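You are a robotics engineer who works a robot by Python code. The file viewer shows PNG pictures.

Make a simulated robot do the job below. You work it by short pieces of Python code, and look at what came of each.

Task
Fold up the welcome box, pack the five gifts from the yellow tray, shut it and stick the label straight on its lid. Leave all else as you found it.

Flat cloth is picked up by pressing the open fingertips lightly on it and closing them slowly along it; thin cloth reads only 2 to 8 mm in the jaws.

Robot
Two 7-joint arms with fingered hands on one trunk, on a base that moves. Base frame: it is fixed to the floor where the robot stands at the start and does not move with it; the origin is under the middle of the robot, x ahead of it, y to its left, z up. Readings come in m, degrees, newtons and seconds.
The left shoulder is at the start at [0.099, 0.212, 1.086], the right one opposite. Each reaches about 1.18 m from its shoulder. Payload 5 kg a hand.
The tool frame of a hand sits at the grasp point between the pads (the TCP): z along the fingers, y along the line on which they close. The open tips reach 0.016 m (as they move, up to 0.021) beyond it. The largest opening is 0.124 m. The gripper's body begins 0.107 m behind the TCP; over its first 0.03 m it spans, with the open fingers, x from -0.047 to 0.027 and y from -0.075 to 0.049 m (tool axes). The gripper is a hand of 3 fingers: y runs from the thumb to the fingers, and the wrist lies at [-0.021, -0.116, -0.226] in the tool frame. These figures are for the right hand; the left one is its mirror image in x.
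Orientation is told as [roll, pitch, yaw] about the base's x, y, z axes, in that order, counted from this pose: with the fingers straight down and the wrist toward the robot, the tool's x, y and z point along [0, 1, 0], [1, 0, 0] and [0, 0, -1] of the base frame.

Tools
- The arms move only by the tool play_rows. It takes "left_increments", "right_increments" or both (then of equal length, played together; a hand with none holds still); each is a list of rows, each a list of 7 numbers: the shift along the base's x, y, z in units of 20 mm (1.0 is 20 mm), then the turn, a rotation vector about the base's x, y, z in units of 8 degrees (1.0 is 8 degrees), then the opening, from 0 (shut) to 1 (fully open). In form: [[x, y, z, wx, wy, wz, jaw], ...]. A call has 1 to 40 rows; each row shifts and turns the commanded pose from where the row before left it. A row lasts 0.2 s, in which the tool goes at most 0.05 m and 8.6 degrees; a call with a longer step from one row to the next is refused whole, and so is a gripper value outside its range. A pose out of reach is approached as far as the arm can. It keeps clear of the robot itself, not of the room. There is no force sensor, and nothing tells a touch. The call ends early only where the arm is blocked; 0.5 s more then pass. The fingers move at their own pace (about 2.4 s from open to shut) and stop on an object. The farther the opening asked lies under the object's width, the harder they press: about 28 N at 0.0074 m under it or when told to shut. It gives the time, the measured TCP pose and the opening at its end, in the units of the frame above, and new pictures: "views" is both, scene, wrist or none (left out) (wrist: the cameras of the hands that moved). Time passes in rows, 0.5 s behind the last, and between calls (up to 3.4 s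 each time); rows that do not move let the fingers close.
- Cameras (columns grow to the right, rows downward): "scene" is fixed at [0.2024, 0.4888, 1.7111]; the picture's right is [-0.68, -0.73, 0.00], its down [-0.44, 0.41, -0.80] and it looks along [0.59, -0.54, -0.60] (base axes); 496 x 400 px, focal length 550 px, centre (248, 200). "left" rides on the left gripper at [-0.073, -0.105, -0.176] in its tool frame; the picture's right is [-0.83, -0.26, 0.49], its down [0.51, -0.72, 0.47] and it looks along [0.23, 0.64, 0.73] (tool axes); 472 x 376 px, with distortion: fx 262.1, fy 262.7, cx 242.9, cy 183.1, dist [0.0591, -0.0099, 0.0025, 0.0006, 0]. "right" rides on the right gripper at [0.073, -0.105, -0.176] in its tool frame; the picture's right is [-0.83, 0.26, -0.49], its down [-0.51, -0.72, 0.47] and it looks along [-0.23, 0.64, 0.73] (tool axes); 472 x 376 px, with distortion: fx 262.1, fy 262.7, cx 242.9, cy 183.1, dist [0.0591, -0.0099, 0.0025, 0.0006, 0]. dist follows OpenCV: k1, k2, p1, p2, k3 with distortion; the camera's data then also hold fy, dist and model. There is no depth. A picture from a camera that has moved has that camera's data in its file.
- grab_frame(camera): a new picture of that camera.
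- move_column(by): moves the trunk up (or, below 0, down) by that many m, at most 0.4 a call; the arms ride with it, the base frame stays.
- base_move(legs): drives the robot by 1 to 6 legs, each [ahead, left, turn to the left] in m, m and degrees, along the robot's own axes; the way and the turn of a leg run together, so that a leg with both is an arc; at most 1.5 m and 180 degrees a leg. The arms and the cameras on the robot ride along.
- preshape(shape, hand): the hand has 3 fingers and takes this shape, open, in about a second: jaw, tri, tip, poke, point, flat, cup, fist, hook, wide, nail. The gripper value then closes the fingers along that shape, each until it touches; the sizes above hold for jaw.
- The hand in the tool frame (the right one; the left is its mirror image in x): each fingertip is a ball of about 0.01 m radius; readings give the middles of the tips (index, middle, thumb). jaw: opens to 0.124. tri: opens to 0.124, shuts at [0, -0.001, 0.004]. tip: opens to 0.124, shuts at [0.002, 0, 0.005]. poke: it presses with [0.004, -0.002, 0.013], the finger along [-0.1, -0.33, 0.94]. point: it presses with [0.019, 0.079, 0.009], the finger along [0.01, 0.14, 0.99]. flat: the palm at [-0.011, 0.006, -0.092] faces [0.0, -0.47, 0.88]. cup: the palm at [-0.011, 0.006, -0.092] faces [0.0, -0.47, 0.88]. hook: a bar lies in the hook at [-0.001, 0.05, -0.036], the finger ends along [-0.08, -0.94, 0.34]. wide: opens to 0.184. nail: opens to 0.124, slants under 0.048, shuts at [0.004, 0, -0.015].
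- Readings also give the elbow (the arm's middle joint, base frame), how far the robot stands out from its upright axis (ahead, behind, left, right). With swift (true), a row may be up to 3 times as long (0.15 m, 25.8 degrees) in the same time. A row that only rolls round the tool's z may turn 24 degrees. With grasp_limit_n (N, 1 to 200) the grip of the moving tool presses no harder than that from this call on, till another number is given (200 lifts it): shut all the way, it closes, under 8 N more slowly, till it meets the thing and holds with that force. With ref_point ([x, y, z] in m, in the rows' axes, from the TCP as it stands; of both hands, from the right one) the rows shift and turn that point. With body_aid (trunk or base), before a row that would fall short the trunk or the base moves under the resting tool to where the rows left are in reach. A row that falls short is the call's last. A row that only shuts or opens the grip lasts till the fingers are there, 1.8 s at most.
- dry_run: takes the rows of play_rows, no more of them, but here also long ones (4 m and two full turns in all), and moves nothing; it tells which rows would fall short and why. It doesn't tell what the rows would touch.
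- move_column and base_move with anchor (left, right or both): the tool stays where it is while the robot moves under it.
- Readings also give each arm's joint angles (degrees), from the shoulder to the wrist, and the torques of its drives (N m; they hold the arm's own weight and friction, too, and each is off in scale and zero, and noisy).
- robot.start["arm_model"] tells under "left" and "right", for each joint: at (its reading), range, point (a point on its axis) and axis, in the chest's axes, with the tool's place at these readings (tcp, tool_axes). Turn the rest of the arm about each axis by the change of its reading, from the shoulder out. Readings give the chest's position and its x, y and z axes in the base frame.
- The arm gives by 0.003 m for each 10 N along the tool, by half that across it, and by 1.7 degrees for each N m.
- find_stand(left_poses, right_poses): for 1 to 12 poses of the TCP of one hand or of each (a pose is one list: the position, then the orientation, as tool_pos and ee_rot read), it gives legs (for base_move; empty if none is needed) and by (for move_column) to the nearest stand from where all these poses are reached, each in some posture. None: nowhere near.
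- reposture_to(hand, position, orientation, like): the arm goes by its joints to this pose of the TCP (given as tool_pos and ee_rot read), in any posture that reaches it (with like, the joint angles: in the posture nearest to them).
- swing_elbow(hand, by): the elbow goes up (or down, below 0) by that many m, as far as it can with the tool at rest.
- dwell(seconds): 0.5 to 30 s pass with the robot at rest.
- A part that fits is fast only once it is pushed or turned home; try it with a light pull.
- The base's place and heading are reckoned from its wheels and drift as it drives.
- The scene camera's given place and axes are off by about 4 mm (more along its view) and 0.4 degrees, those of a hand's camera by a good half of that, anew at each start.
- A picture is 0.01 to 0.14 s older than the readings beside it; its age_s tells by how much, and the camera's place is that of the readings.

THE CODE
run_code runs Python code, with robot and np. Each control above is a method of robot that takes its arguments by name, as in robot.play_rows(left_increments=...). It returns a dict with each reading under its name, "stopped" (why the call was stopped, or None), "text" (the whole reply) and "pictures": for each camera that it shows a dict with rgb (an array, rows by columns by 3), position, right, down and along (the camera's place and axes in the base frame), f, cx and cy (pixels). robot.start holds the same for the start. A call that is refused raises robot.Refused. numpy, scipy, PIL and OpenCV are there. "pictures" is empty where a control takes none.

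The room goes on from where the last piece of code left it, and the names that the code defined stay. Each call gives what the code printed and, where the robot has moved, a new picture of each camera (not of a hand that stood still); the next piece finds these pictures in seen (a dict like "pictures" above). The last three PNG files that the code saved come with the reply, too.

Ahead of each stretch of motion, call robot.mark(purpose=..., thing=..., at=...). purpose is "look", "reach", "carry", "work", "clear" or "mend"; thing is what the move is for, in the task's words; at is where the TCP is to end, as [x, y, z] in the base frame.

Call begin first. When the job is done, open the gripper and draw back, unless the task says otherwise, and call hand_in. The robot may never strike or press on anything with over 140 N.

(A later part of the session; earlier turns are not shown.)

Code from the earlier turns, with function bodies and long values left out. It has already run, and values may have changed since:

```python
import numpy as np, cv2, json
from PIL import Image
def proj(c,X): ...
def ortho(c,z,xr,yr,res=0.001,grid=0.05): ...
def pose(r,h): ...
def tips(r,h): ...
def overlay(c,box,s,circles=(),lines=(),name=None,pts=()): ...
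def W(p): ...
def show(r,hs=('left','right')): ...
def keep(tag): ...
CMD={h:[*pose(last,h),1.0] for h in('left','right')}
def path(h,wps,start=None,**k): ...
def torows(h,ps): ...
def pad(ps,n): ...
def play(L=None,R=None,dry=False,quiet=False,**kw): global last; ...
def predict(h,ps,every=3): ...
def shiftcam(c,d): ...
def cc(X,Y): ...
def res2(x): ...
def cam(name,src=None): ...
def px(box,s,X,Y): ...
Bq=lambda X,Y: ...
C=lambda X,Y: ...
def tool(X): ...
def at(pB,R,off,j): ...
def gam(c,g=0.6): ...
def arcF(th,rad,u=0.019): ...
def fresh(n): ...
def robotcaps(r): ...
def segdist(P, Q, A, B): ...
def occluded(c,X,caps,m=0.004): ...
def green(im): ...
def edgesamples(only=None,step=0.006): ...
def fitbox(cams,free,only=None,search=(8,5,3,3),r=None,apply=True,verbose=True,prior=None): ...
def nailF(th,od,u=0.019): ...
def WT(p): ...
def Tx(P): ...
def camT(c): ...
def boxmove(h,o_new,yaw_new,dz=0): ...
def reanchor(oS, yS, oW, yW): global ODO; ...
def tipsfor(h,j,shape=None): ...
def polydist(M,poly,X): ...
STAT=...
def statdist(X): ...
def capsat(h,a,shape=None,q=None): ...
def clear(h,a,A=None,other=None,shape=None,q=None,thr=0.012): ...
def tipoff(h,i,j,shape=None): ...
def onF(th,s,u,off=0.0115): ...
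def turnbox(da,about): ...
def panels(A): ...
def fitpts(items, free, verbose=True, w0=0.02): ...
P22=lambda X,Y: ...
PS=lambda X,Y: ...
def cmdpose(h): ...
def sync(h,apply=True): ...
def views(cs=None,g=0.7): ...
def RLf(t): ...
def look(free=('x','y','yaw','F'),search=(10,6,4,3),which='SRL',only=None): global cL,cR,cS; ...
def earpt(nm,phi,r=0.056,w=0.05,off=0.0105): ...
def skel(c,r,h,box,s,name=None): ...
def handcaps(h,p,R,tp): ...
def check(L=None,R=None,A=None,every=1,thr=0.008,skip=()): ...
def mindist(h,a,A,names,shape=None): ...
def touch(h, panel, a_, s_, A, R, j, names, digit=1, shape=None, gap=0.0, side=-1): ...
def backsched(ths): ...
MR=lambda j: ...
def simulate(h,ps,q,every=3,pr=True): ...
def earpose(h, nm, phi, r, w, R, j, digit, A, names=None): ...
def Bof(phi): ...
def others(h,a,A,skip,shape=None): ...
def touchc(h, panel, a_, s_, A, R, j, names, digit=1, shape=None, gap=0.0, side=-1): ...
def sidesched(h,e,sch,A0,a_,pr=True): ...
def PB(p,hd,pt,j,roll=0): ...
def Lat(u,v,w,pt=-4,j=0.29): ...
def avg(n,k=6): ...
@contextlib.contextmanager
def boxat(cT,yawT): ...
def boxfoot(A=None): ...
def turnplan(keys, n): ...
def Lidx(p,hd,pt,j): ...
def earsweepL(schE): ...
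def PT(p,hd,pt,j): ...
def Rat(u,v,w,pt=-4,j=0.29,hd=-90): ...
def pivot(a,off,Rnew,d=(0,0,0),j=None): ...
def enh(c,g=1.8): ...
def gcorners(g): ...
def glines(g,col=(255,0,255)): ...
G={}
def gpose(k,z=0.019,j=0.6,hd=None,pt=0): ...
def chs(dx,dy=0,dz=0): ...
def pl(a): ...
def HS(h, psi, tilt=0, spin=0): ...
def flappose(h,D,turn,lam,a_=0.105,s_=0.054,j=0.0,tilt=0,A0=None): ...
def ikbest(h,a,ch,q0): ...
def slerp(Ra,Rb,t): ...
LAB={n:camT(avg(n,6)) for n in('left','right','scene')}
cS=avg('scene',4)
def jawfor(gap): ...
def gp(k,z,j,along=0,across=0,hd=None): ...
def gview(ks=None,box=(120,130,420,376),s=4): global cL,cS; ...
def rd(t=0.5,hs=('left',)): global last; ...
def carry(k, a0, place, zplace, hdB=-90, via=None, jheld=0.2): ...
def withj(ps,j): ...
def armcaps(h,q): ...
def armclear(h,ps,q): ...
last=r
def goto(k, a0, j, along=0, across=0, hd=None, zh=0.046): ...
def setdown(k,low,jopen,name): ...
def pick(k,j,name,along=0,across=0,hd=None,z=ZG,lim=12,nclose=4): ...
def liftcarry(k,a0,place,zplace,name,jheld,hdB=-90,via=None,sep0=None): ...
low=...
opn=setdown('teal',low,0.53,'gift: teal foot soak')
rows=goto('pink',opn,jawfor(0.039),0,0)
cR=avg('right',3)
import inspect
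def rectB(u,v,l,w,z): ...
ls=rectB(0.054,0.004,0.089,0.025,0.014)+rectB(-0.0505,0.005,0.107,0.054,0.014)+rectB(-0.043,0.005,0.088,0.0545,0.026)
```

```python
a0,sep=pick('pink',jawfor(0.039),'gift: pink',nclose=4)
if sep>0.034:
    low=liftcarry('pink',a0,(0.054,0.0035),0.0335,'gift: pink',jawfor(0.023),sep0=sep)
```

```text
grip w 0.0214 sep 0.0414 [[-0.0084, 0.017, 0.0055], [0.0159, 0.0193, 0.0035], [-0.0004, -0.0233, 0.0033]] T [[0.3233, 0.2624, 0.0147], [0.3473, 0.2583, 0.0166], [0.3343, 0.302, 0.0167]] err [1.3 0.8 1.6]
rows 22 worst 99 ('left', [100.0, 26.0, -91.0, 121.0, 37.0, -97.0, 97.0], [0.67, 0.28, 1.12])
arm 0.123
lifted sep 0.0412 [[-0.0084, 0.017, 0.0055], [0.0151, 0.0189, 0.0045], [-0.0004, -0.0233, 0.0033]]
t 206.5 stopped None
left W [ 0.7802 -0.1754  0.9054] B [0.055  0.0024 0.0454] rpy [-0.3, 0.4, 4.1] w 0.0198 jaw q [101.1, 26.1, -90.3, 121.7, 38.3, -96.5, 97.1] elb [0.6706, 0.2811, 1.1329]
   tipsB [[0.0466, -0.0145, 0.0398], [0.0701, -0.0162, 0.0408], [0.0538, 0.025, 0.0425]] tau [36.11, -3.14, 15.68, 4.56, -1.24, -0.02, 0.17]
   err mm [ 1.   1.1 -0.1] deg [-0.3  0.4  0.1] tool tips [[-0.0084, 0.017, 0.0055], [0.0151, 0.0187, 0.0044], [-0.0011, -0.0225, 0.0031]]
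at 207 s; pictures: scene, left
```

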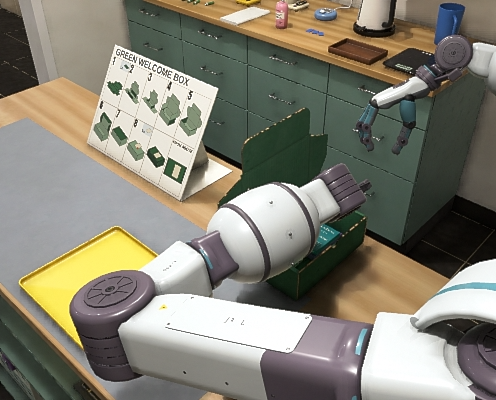

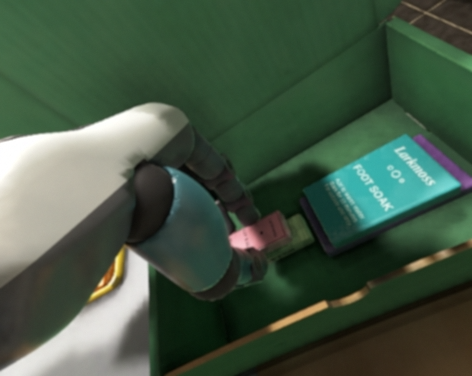

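```python
low=[(p-[0,0,0.001],R_,j) for p,R_,j in low]
opn=setdown('pink',low,0.3,'gift: pink')
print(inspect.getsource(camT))
cR=avg('right',6);cL=avg('left',6);cS=avg('scene',6)
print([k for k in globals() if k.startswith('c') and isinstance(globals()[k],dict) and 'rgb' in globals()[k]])
print(LAB.keys())
ims=[]
for c in (camT(cR),camT(cL),LAB['left'],LAB['right'],LAB['scene']):
    print(np.round(c['position'],3))
```

```text
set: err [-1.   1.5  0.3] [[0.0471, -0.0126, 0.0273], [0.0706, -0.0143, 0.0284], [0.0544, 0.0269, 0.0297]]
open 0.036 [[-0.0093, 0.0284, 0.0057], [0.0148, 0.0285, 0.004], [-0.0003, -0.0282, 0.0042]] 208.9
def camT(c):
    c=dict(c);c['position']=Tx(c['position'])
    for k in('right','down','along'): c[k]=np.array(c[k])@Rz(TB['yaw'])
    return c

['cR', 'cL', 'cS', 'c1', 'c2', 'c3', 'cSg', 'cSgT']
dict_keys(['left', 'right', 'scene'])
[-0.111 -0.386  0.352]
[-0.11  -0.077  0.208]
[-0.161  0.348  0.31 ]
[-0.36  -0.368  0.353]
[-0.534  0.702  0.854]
at 209 s; pictures: scene, left
```

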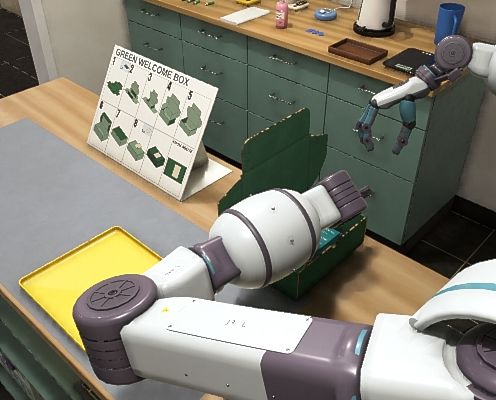

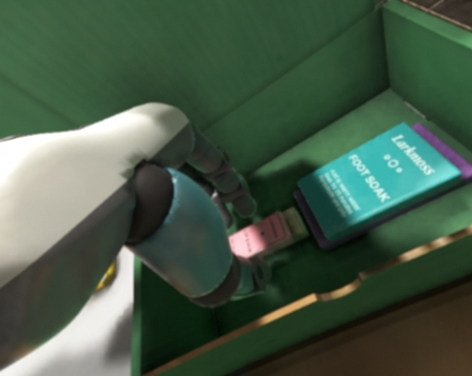

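```python
def orthoT(c,z,ur,vr,res=0.0002):
    return ortho(c,z,ur,vr,res,0.02)
ims=[orthoT(gam(c,1.0),0.012,(0.02,0.14),(0.15,0.28)) for c in (LAB['left'],LAB['scene'],camT(cR))]
Image.fromarray(np.concatenate(ims,1)).save('a.png')
Image.fromarray(cv2.resize(LAB['left']['rgb'],None,fx=2,fy=2,interpolation=cv2.INTER_CUBIC)).save('b.png')
print(STAT)
```

```text
{'table': ((0.6, 0.125, -0.1), (0.888, 0.335, 0.1), -0.45), 'dispenser': ((-0.1435, 0.253, 0.037), (0.0585, 0.054, 0.037), 15.3), 'label': ((-0.1335, 0.277, 0.076), (0.038, 0.057, 0.001), 15.3), 'tray': ((0.215, 0.305, 0.0015), (0.17, 0.13, 0.0015), 0), 'card': ((0.55, -0.09, 0.14), (0.2, 0.1, 0.14), 0), 'g_orange': ((np.float64(0.07744394146713258), np.float64(0.2182937131549573), np.float64(0.00822877707046788)), (np.float64(0.0270195960638295), np.float64(0.019437900359823172), np.float64(0.005228777070467879)), np.float64(-99.00960968928243)), 'rimR': ((0.215, 0.1775, 0.006), (0.17, 0.002, 0.006), -0.5), 'rimL': ((0.215, 0.432, 0.006), (0.17, 0.002, 0.006), -0.5), 'rimN': ((0.047, 0.305, 0.006), (0.002, 0.13, 0.006), -0.5), 'rimF': ((0.384, 0.305, 0.006), (0.002, 0.13, 0.006), -0.5)}
at 209 s; pictures: a.png, b.png
```

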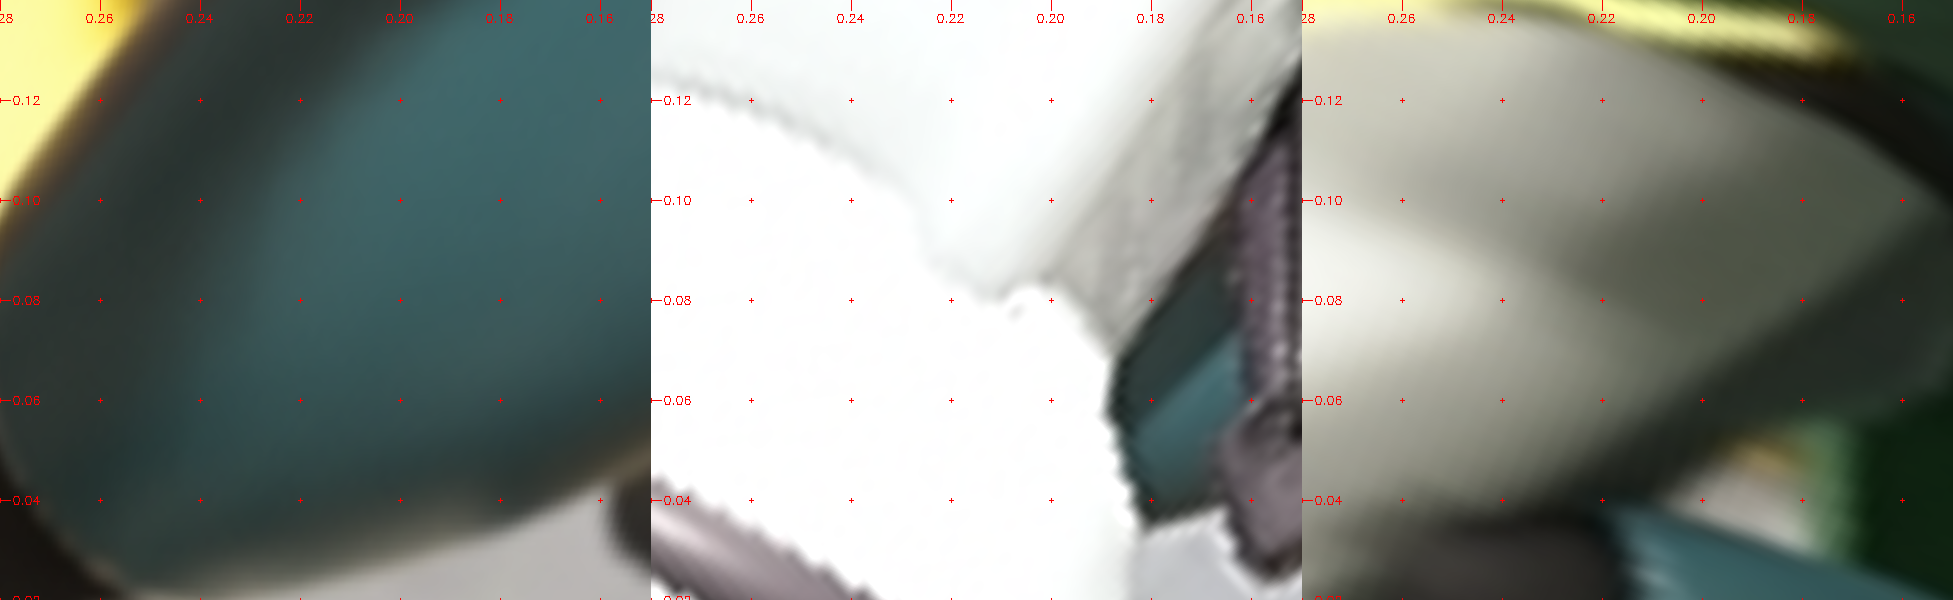

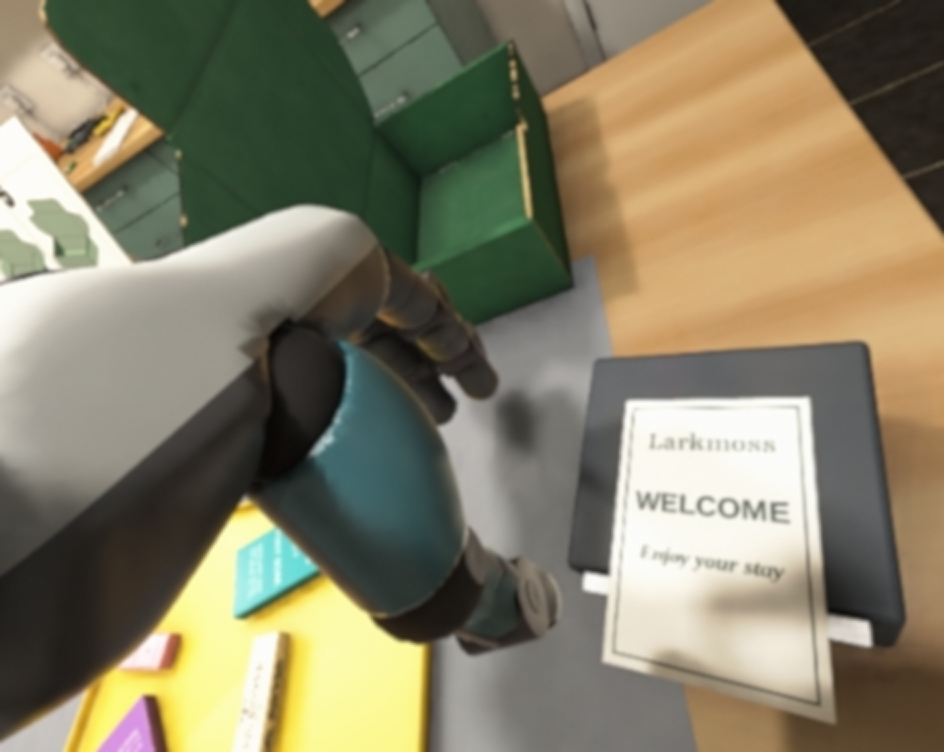

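```python
jo=jawfor(0.078)
rows=goto('orange',opn,jo,along=0.0,across=-0.010,zh=0.050)
w_=check(L=rows,thr=0.012)
print(min(x[0] for x in armclear('left',rows,np.array(last['left_joint angles']))),jo)
for p in rows: print(Tx(p[0]).round(3),round(p[2],2))
```

```text
rows 19 worst 99 ('left', [102.0, 54.0, -84.0, 100.0, 111.0, -63.0, -57.0], [0.54, 0.47, 1.18])
0.12692826359876952 0.6321547698465645
[-0.002 -0.006  0.05 ] 0.3
[-0.002 -0.004  0.084] 0.3
[-0.002  0.009  0.11 ] 0.3
[-0.005  0.043  0.117] 0.31
[-0.005  0.066  0.12 ] 0.33
[-0.004  0.083  0.12 ] 0.35
[-0.003  0.1    0.12 ] 0.38
[-0.002  0.118  0.12 ] 0.4
[-0.001  0.135  0.12 ] 0.42
[0.    0.152 0.12 ] 0.45
[0.001 0.169 0.12 ] 0.47
[0.003 0.186 0.12 ] 0.5
[0.015 0.198 0.117] 0.52
[0.027 0.211 0.115] 0.54
[0.039 0.223 0.112] 0.57
[0.049 0.225 0.1  ] 0.59
[0.06  0.226 0.086] 0.62
[0.072 0.227 0.066] 0.63
[0.079 0.228 0.05 ] 0.63
at 209 s; pictures: none, as the robot has not moved
```

```python
robot.mark(purpose='reach',thing='gift: orange',at=rows[-1][0].tolist())
r=play(L=rows)
cL=avg('left',6);cS=avg('scene',6);cR=avg('right',6)
def rimlines():
    c=[WT([0.047,0.1775+0.0015,0.011]),WT([0.384,0.1775-0.0015,0.011]),WT([0.384,0.432,0.011]),WT([0.047,0.432,0.011])]
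    return [(c[i],c[(i+1)%4],(0,0,255)) for i in range(4)]
overlay(gam(cL,0.9),(120,110,420,376),4,lines=glines(G['orange'])+rimlines(),name='a.png')
ims=[orthoT(camT(c),0.013,(0.02,0.14),(0.15,0.28)) for c in (cL,cS,cR)]
Image.fromarray(np.concatenate(ims,1)).save('b.png')
```

```text
t 213.2 stopped None
left W [0.8383 0.0636 0.9116] B [ 0.2893 -0.0724  0.0516] rpy [-0.3, -0.2, -94.6] w 0.0786 jaw q [101.6, 54.4, -83.8, 100.9, 111.1, -62.8, -56.7] elb [0.5401, 0.4746, 1.1738]
   tipsB [[0.2424, -0.0571, 0.047], [0.24, -0.0786, 0.0469], [0.339, -0.0799, 0.0472]] tau [35.69, 1.43, 16.45, 3.33, 1.14, 0.38, 0.2]
   err mm [-4.2  0.9  1.6] deg [-0.2  0.3  0.2] tool tips [[-0.008, 0.0486, 0.0048], [0.0136, 0.0478, 0.0048], [0.0, -0.0503, 0.0042]]
at 213 s; pictures: scene, left, a.png, b.png
```

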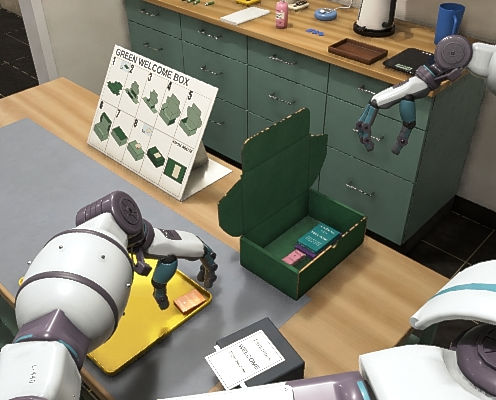

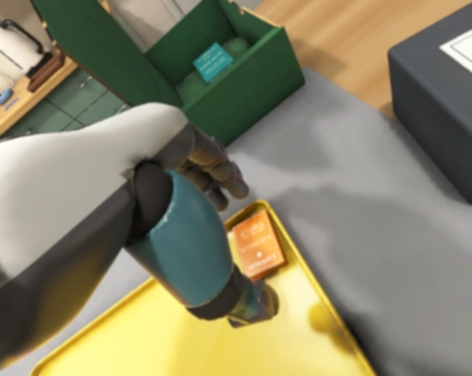

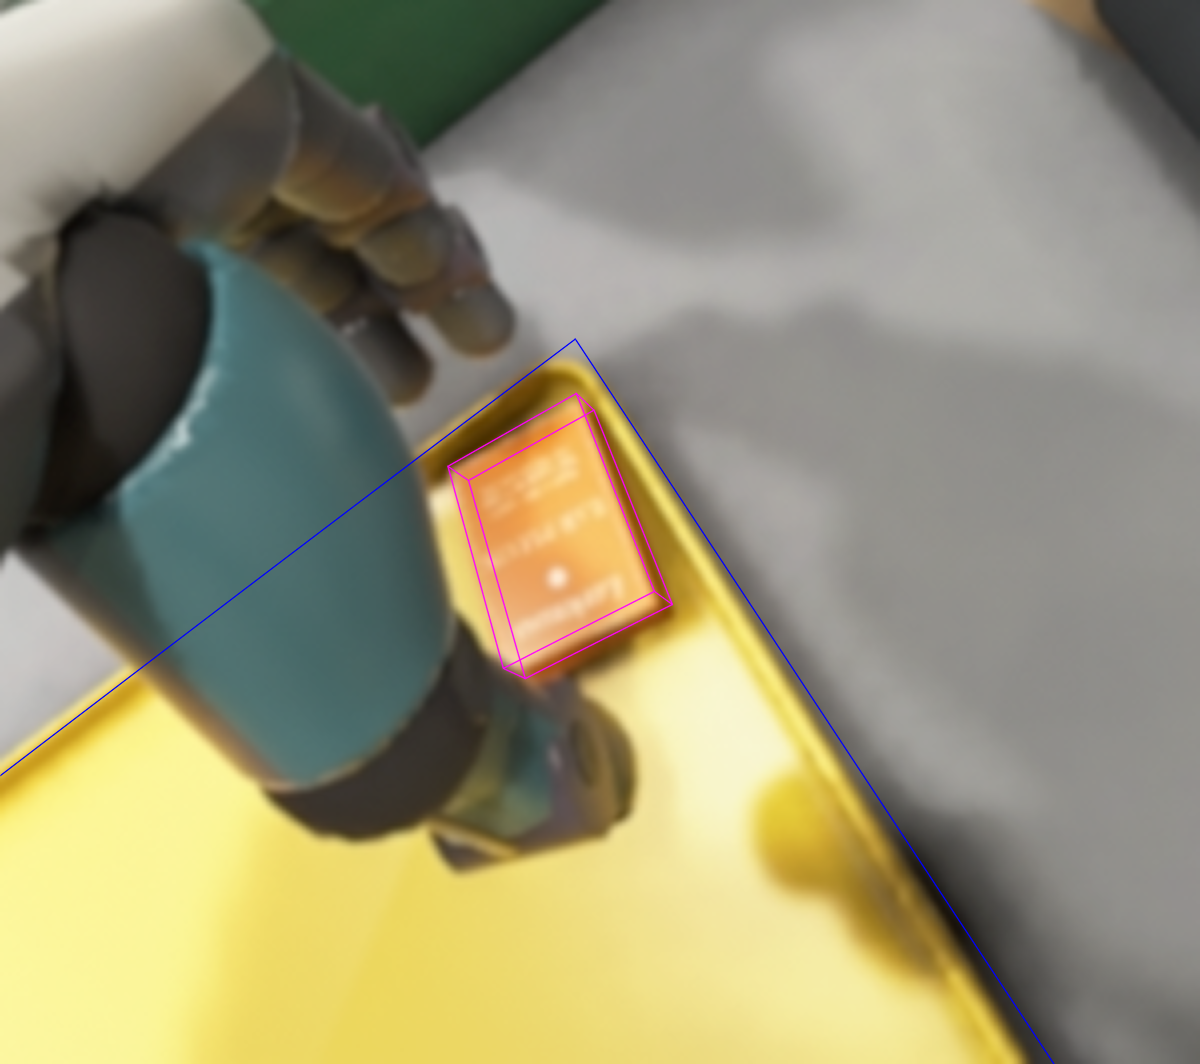

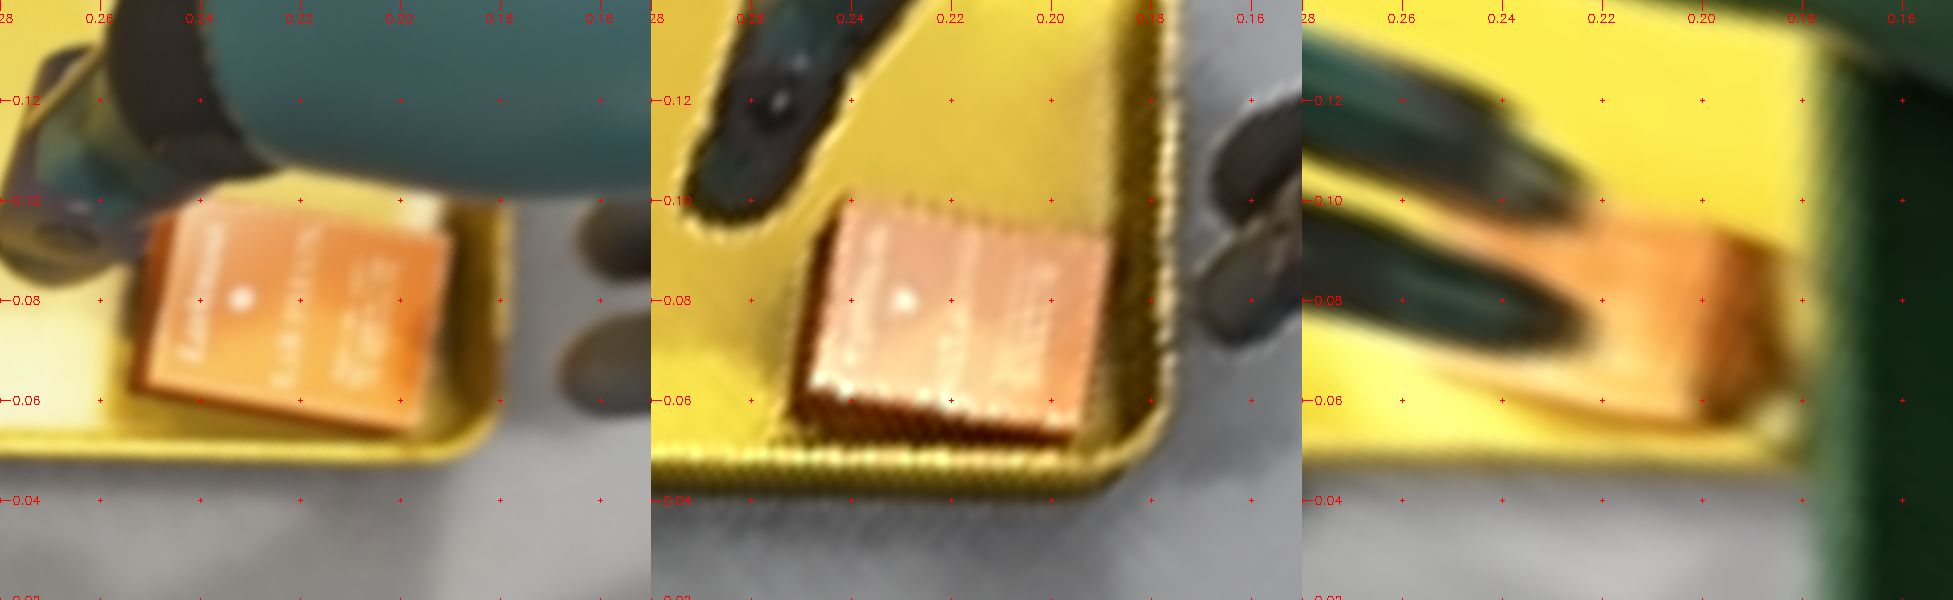

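```python
G['orange'][:2]=[0.0775,0.221]
a1=gp('orange',0.0245,jo,0.001,-0.010)
a2=gp('orange',0.0225,0.0,0.001,-0.011);a3=gp('orange',0.020,0.0,0.001,-0.013);a4=gp('orange',0.0185,0.0,0.001,-0.014)
robot.mark(purpose='reach',thing='gift: orange',at=a4[0].tolist())
d=path('left',[a1],n=3)
r=play(L=d+[a1],quiet=True)
print(Tx(tips(r,'left')).round(4).tolist(),r['left_fingertips'],((pose(r,'left')[0]-CMD['left'][0])*1000).round(1))
tT=Tx(tips(r,'left'))
if tT[:2,2].max()<0.0225:
    r=play(L=[a2,a2,a3,a4,a4],grasp_limit_n=12,quiet=True)
    tp=np.array(r['left_fingertips']);sep=tp[:2,1].mean()-tp[2,1];print('sep',sep,tp.tolist(),Tx(tips(r,'left')).round(4).tolist(),((pose(r,'left')[0]-CMD['left'][0])*1000).round(1))
cL=avg('left',3);cS=avg('scene',3)
overlay(gam(cL,0.9),(160,130,360,330),5,lines=glines(G['orange'])+rimlines(),name='a.png')
overlay(gam(cS,0.9),(140,250,240,340),9,lines=glines(G['orange'])+rimlines(),name='b.png')
```

```text
[[0.062, 0.1847, 0.0244], [0.0835, 0.1822, 0.0244], [0.085, 0.2813, 0.024]] [[-0.008, 0.0486, 0.0048], [0.0136, 0.0478, 0.0048], [0.0, -0.0503, 0.0042]] [-2.8  0.7  4.2]
at 214 s; pictures: scene, left, a.png, b.png
```

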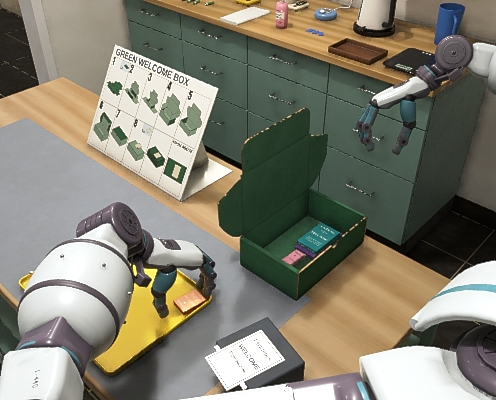

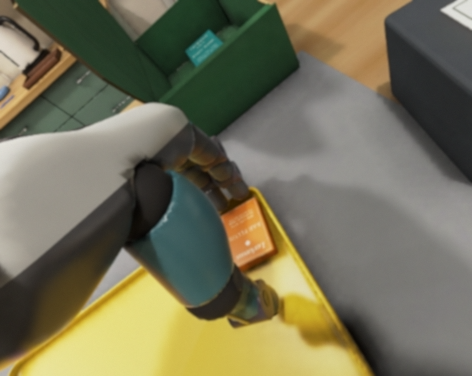

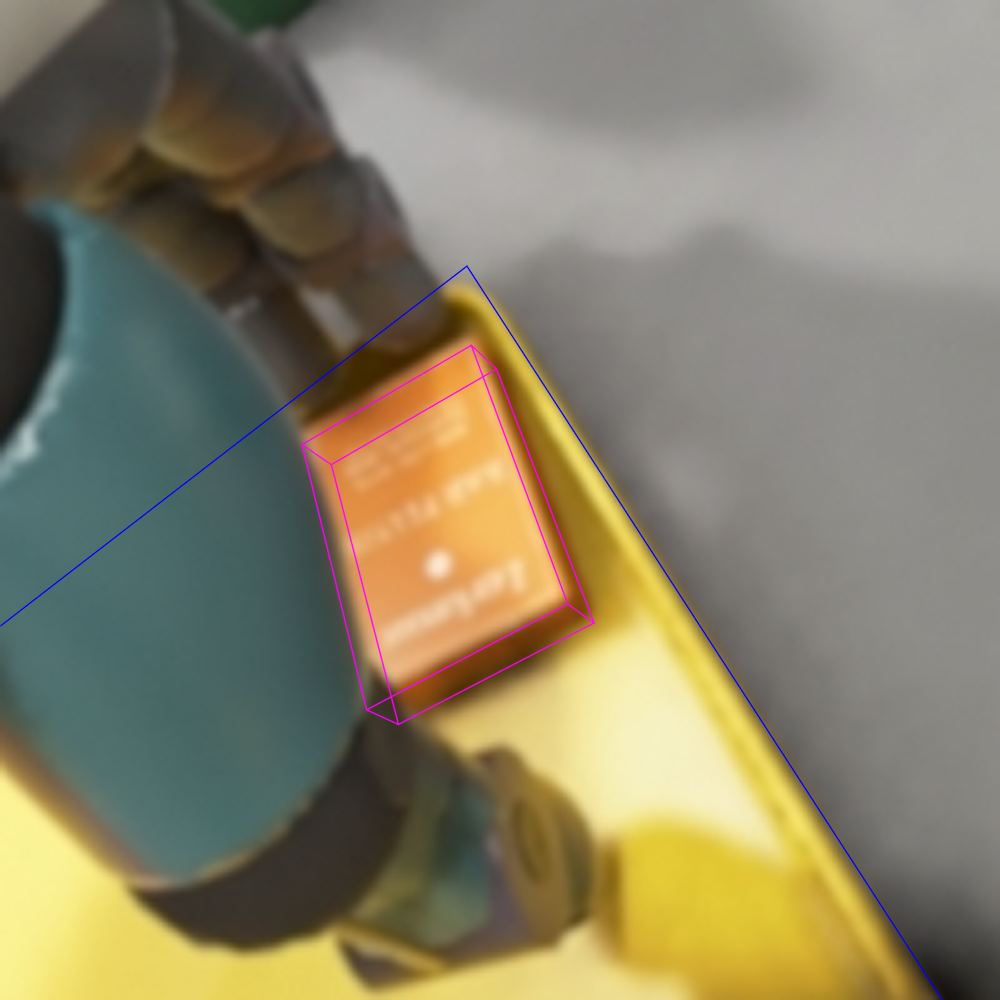

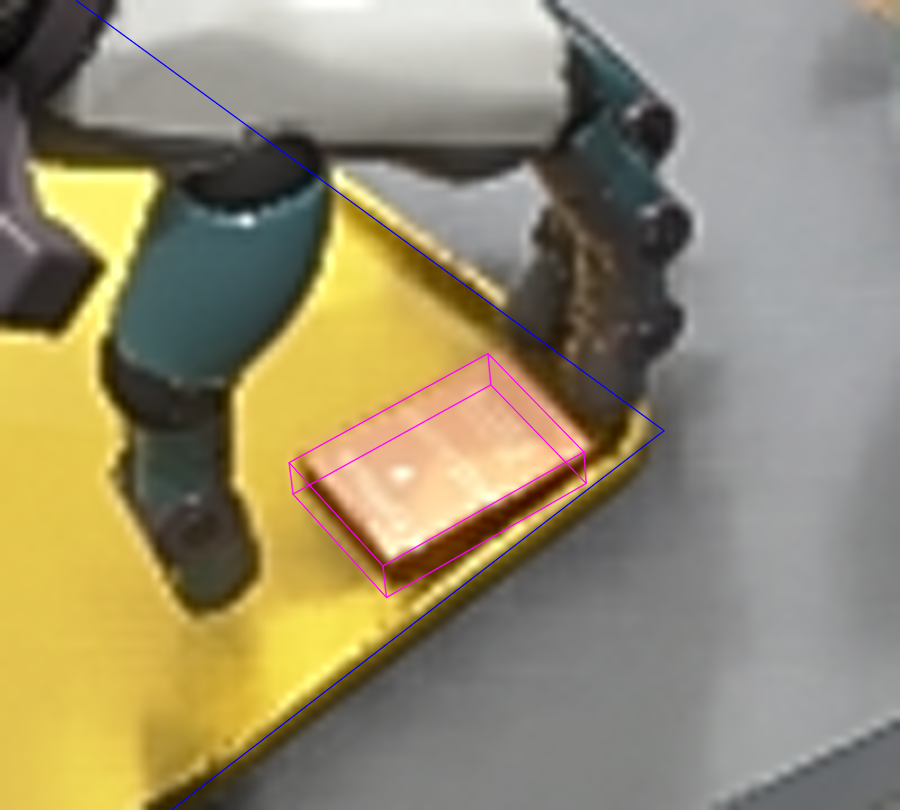

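```python
show(r,['left'])
cR=avg('right',6)
tp=tips(r,'left')
uv=proj(cR,tp[0])[0];print(uv)
x0,y0=int(uv[0])-30,max(0,int(uv[1])-35)
overlay(gam(cR,0.9),(x0,y0,x0+60,y0+55),16,lines=glines(G['orange'])+rimlines(),circles=[(t,0.009) for t in tp],name='a.png')
overlay(gam(cS,0.8),(175,260,230,320),16,circles=[(t,0.009) for t in tp],name='b.png')
```

```text
t 214.2 stopped None
left W [0.8406 0.066  0.8887] B [ 0.2915 -0.0749  0.0287] rpy [0.0, -0.6, -94.6] w 0.0781 jaw q [100.5, 54.0, -84.9, 99.6, 111.1, -61.1, -58.7] elb [0.5416, 0.4712, 1.1667]
   tipsB [[0.2446, -0.0596, 0.0244], [0.2422, -0.0811, 0.0244], [0.3412, -0.0824, 0.024]] tau [31.1, 2.31, 13.27, 2.53, 0.27, 0.2, 0.06]
[70.11892633 76.40531996]
at 214 s; pictures: a.png, b.png
```

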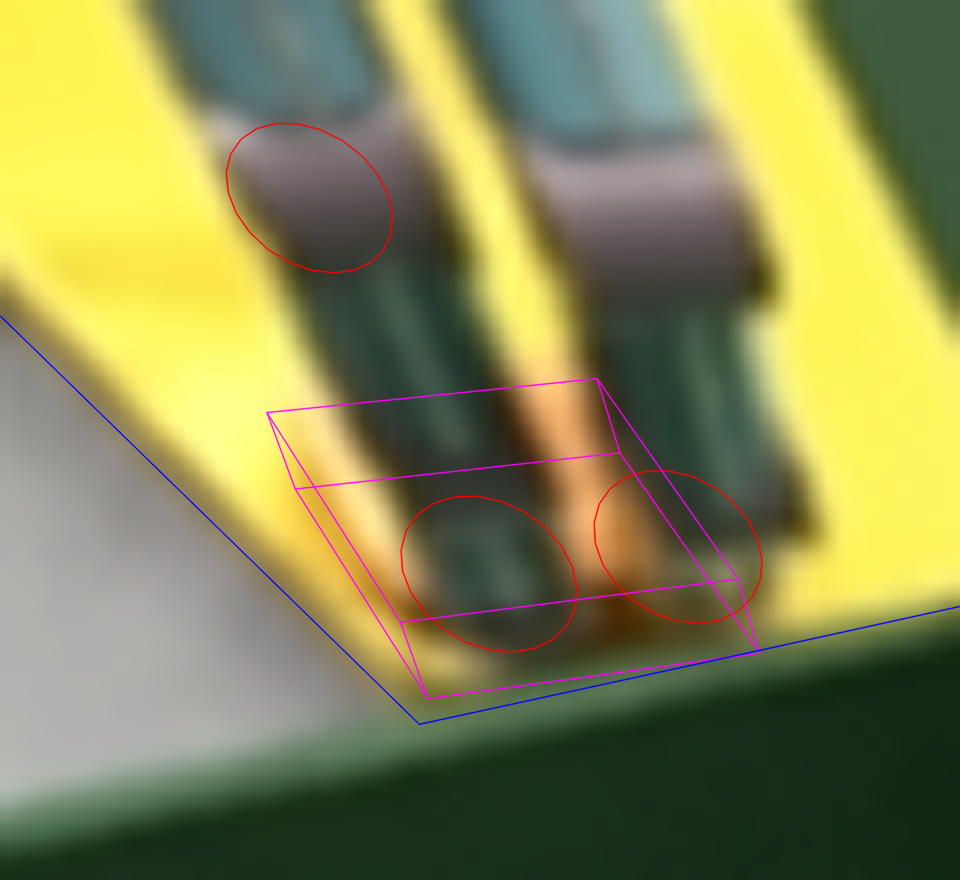

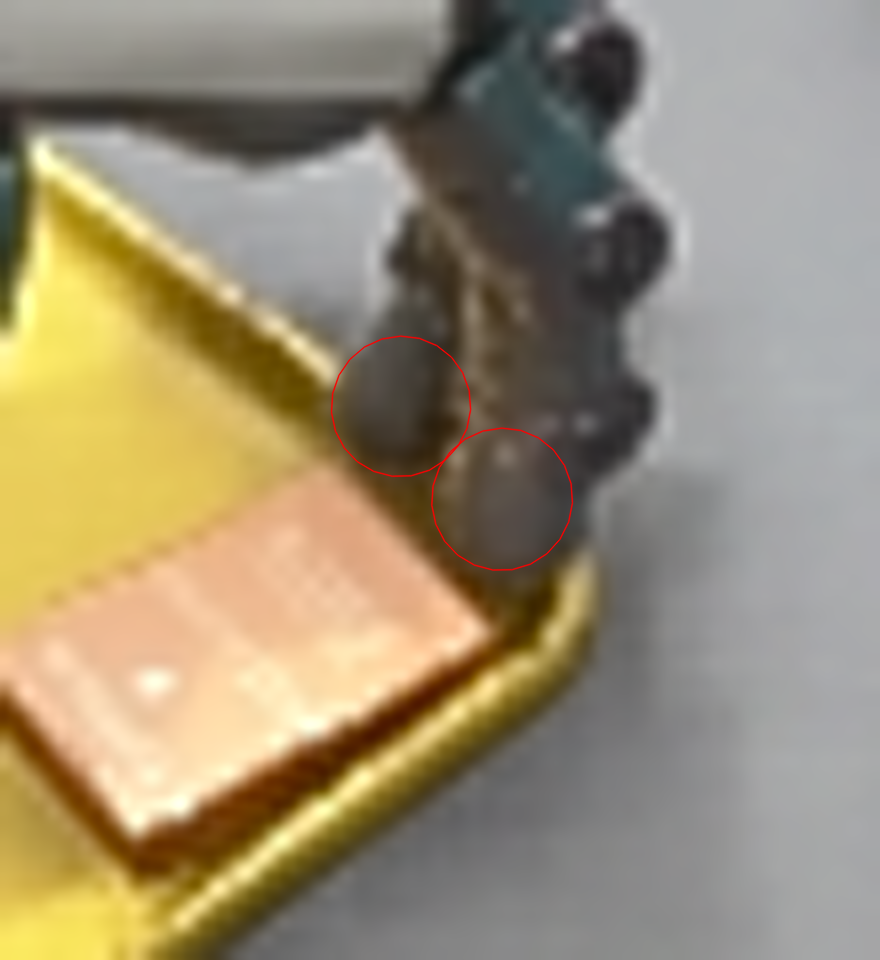

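```python
a2=gp('orange',0.0235,0.0,0.003,-0.011);a3=gp('orange',0.0205,0.0,0.003,-0.013);a4=gp('orange',0.0185,0.0,0.003,-0.014)
r=play(L=[a2,a2,a3,a4,a4],grasp_limit_n=12,quiet=True)
tp=np.array(r['left_fingertips']);sep=tp[:2,1].mean()-tp[2,1];print('sep',sep,tp.tolist(),Tx(tips(r,'left')).round(4).tolist(),((pose(r,'left')[0]-CMD['left'][0])*1000).round(1))
show(r,['left'])
cL=avg('left',3);cS=avg('scene',3)
overlay(gam(cL,0.9),(160,130,360,330),5,lines=glines(G['orange'])+rimlines(),name='a.png')
overlay(gam(cS,0.9),(140,250,240,340),9,lines=glines(G['orange'])+rimlines(),name='b.png')
```

```text
sep 0.07780000000000001 [[-0.0082, 0.0393, 0.0039], [0.0151, 0.0403, 0.0049], [0.0002, -0.038, 0.0039]] [[0.0675, 0.1967, 0.0169], [0.0903, 0.1921, 0.0159], [0.0877, 0.2718, 0.0171]] [-1.  -0.1  2.4]
t 215.7 stopped None
left W [0.8447 0.069  0.8809] B [ 0.2942 -0.0792  0.0209] rpy [-0.1, 0.1, -94.7] w 0.0574 jaw q [100.0, 53.8, -85.0, 98.7, 110.7, -61.3, -59.4] elb [0.5431, 0.4696, 1.1637]
   tipsB [[0.2566, -0.0651, 0.0169], [0.2521, -0.0879, 0.0159], [0.3318, -0.0851, 0.0171]] tau [34.39, 3.01, 14.91, 3.55, 0.8, 0.22, 0.15]
at 216 s; pictures: scene, left, a.png, b.png
```

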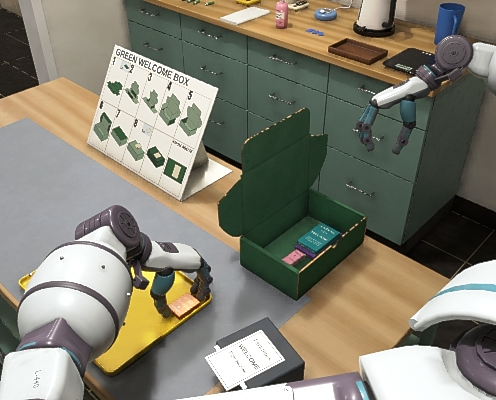

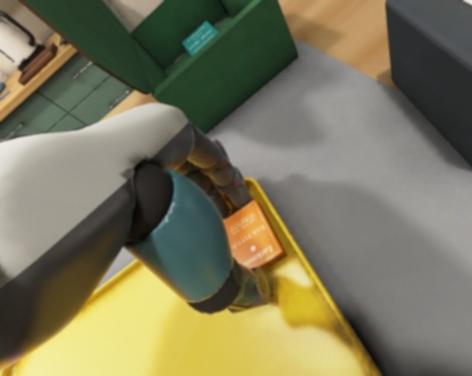

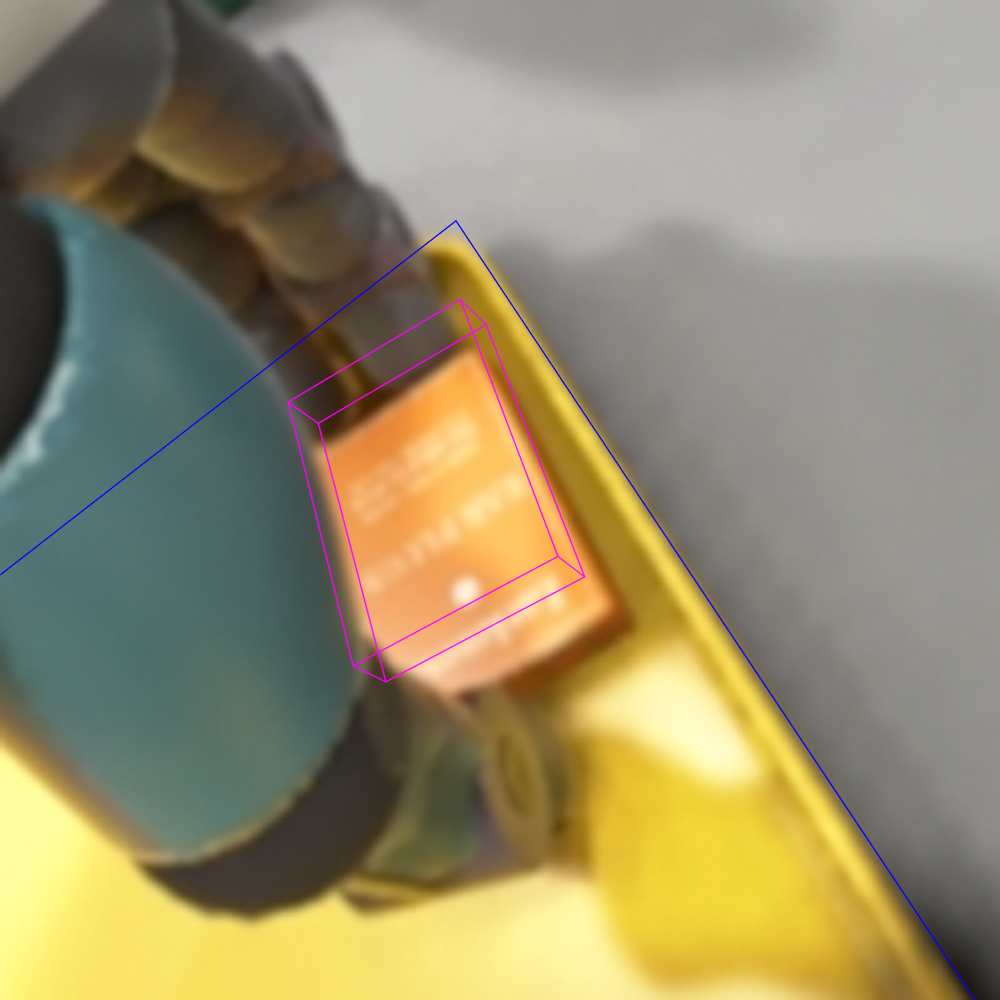

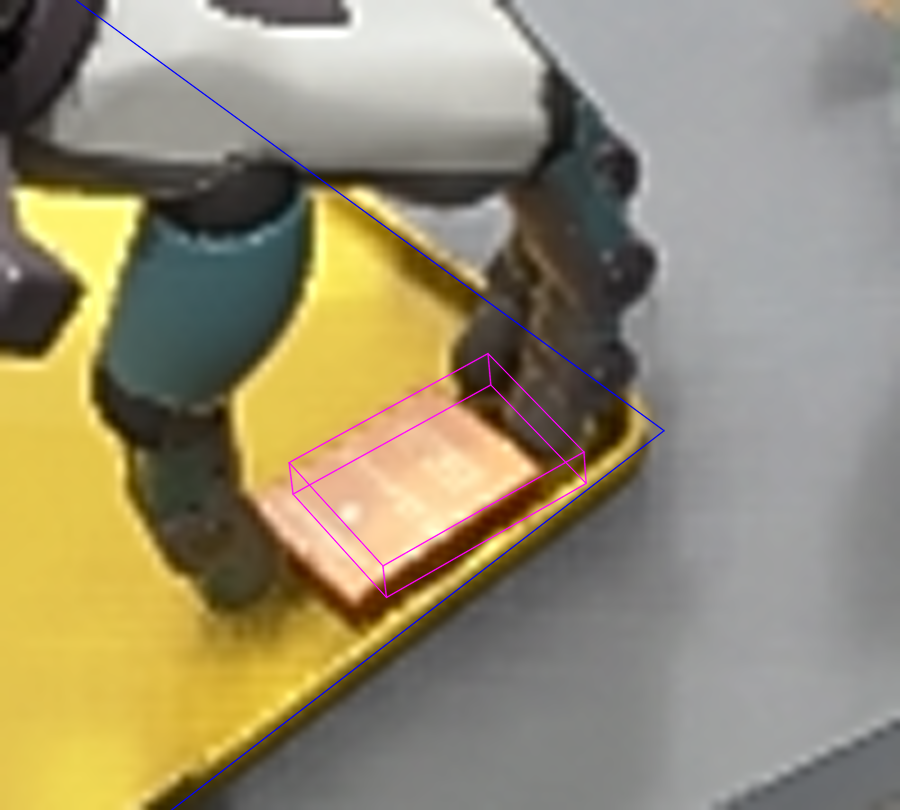

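```python
a0=tuple(CMD['left'])
low=liftcarry('orange',a0,(-0.046,0.004),0.047,'gift: orange',jawfor(0.057),via=[(0.062,0.232,0.085),(0.03,0.218,0.115),(0.002,0.18,0.122)],sep0=sep)
cL=avg('left',3)
overlay(gam(cL,0.8),(160,100,420,330),4,name='a.png')
```

```text
rows 23 worst 99 ('left', [104.0, 13.0, -93.0, 112.0, 40.0, -98.0, 101.0], [0.7, 0.18, 1.14])
arm 0.142
lifted sep 0.0704 [[-0.0093, 0.0359, 0.0057], [0.015, 0.0358, 0.004], [-0.0002, -0.0345, 0.0035]]
NOT CARRIED
at 217 s; pictures: scene, left, a.png
```

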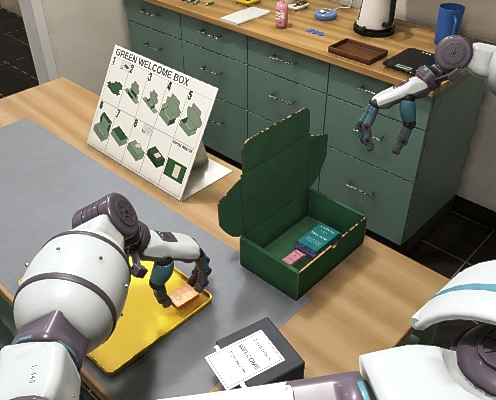

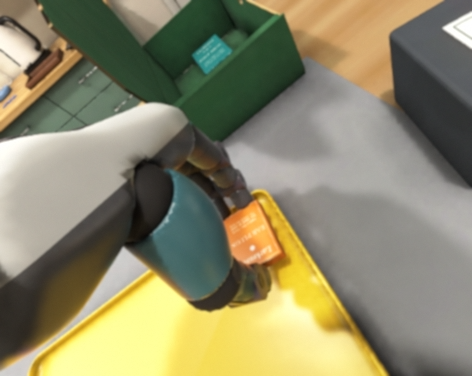

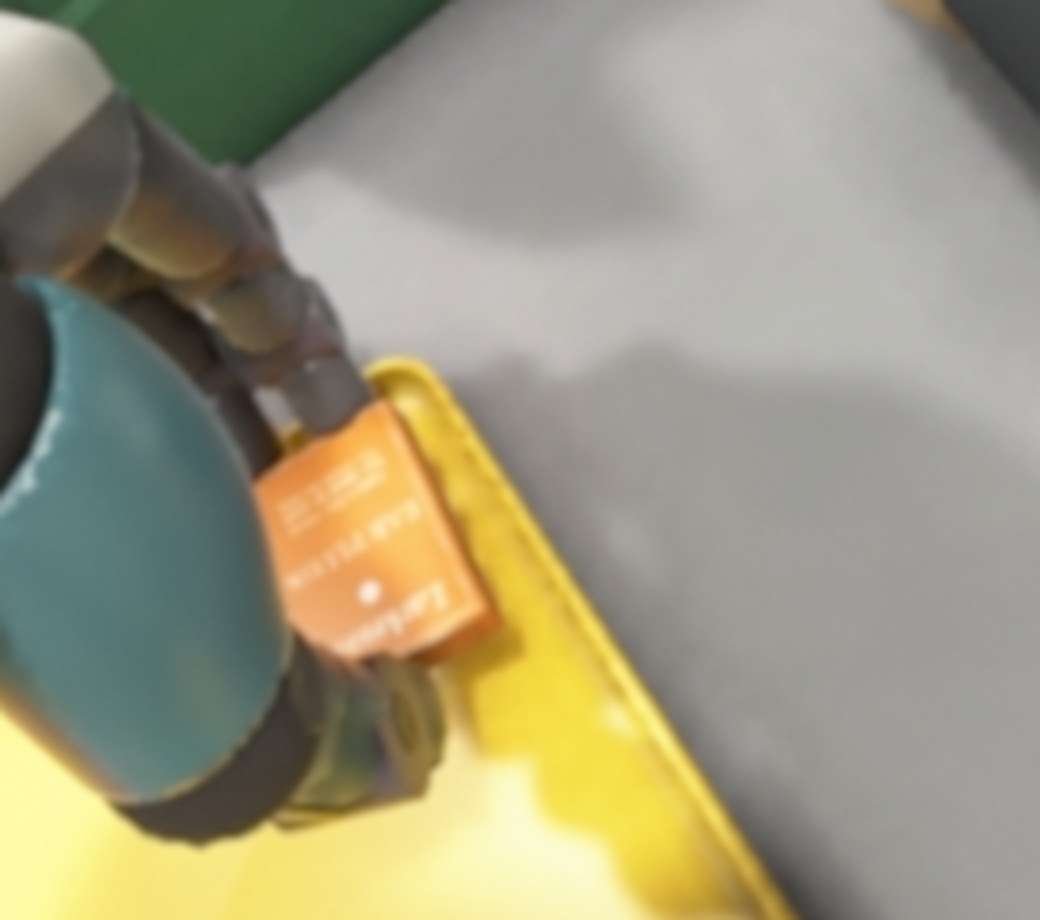

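```python
lift,rows,low=carry('orange',a0,(-0.046,0.004),0.047,-90,[(0.062,0.232,0.085),(0.03,0.218,0.115),(0.002,0.18,0.122)])
r=play(L=rows)
cL=avg('left',3)
overlay(gam(cL,0.8),(160,100,420,330),4,name='a.png')
```

```text
t 221.4 stopped None
left W [ 0.7833 -0.278   0.9198] B [-0.0476  0.0066  0.0598] rpy [-0.2, -0.1, 4.1] w 0.0492 jaw q [104.0, 13.1, -91.6, 112.6, 40.9, -98.6, 100.7] elb [0.7036, 0.1781, 1.1447]
   tipsB [[-0.0569, -0.0293, 0.0542], [-0.0326, -0.0292, 0.0558], [-0.0488, 0.0408, 0.0555]] tau [37.93, -5.01, 15.19, 4.22, -1.37, -0.15, 0.26]
   err mm [-2.5 -1.8  0.8] deg [-0.2 -0.1  0. ] tool tips [[-0.0093, 0.0359, 0.0057], [0.015, 0.0358, 0.004], [-0.0012, -0.0342, 0.0042]]
at 221 s; pictures: scene, left, a.png
```

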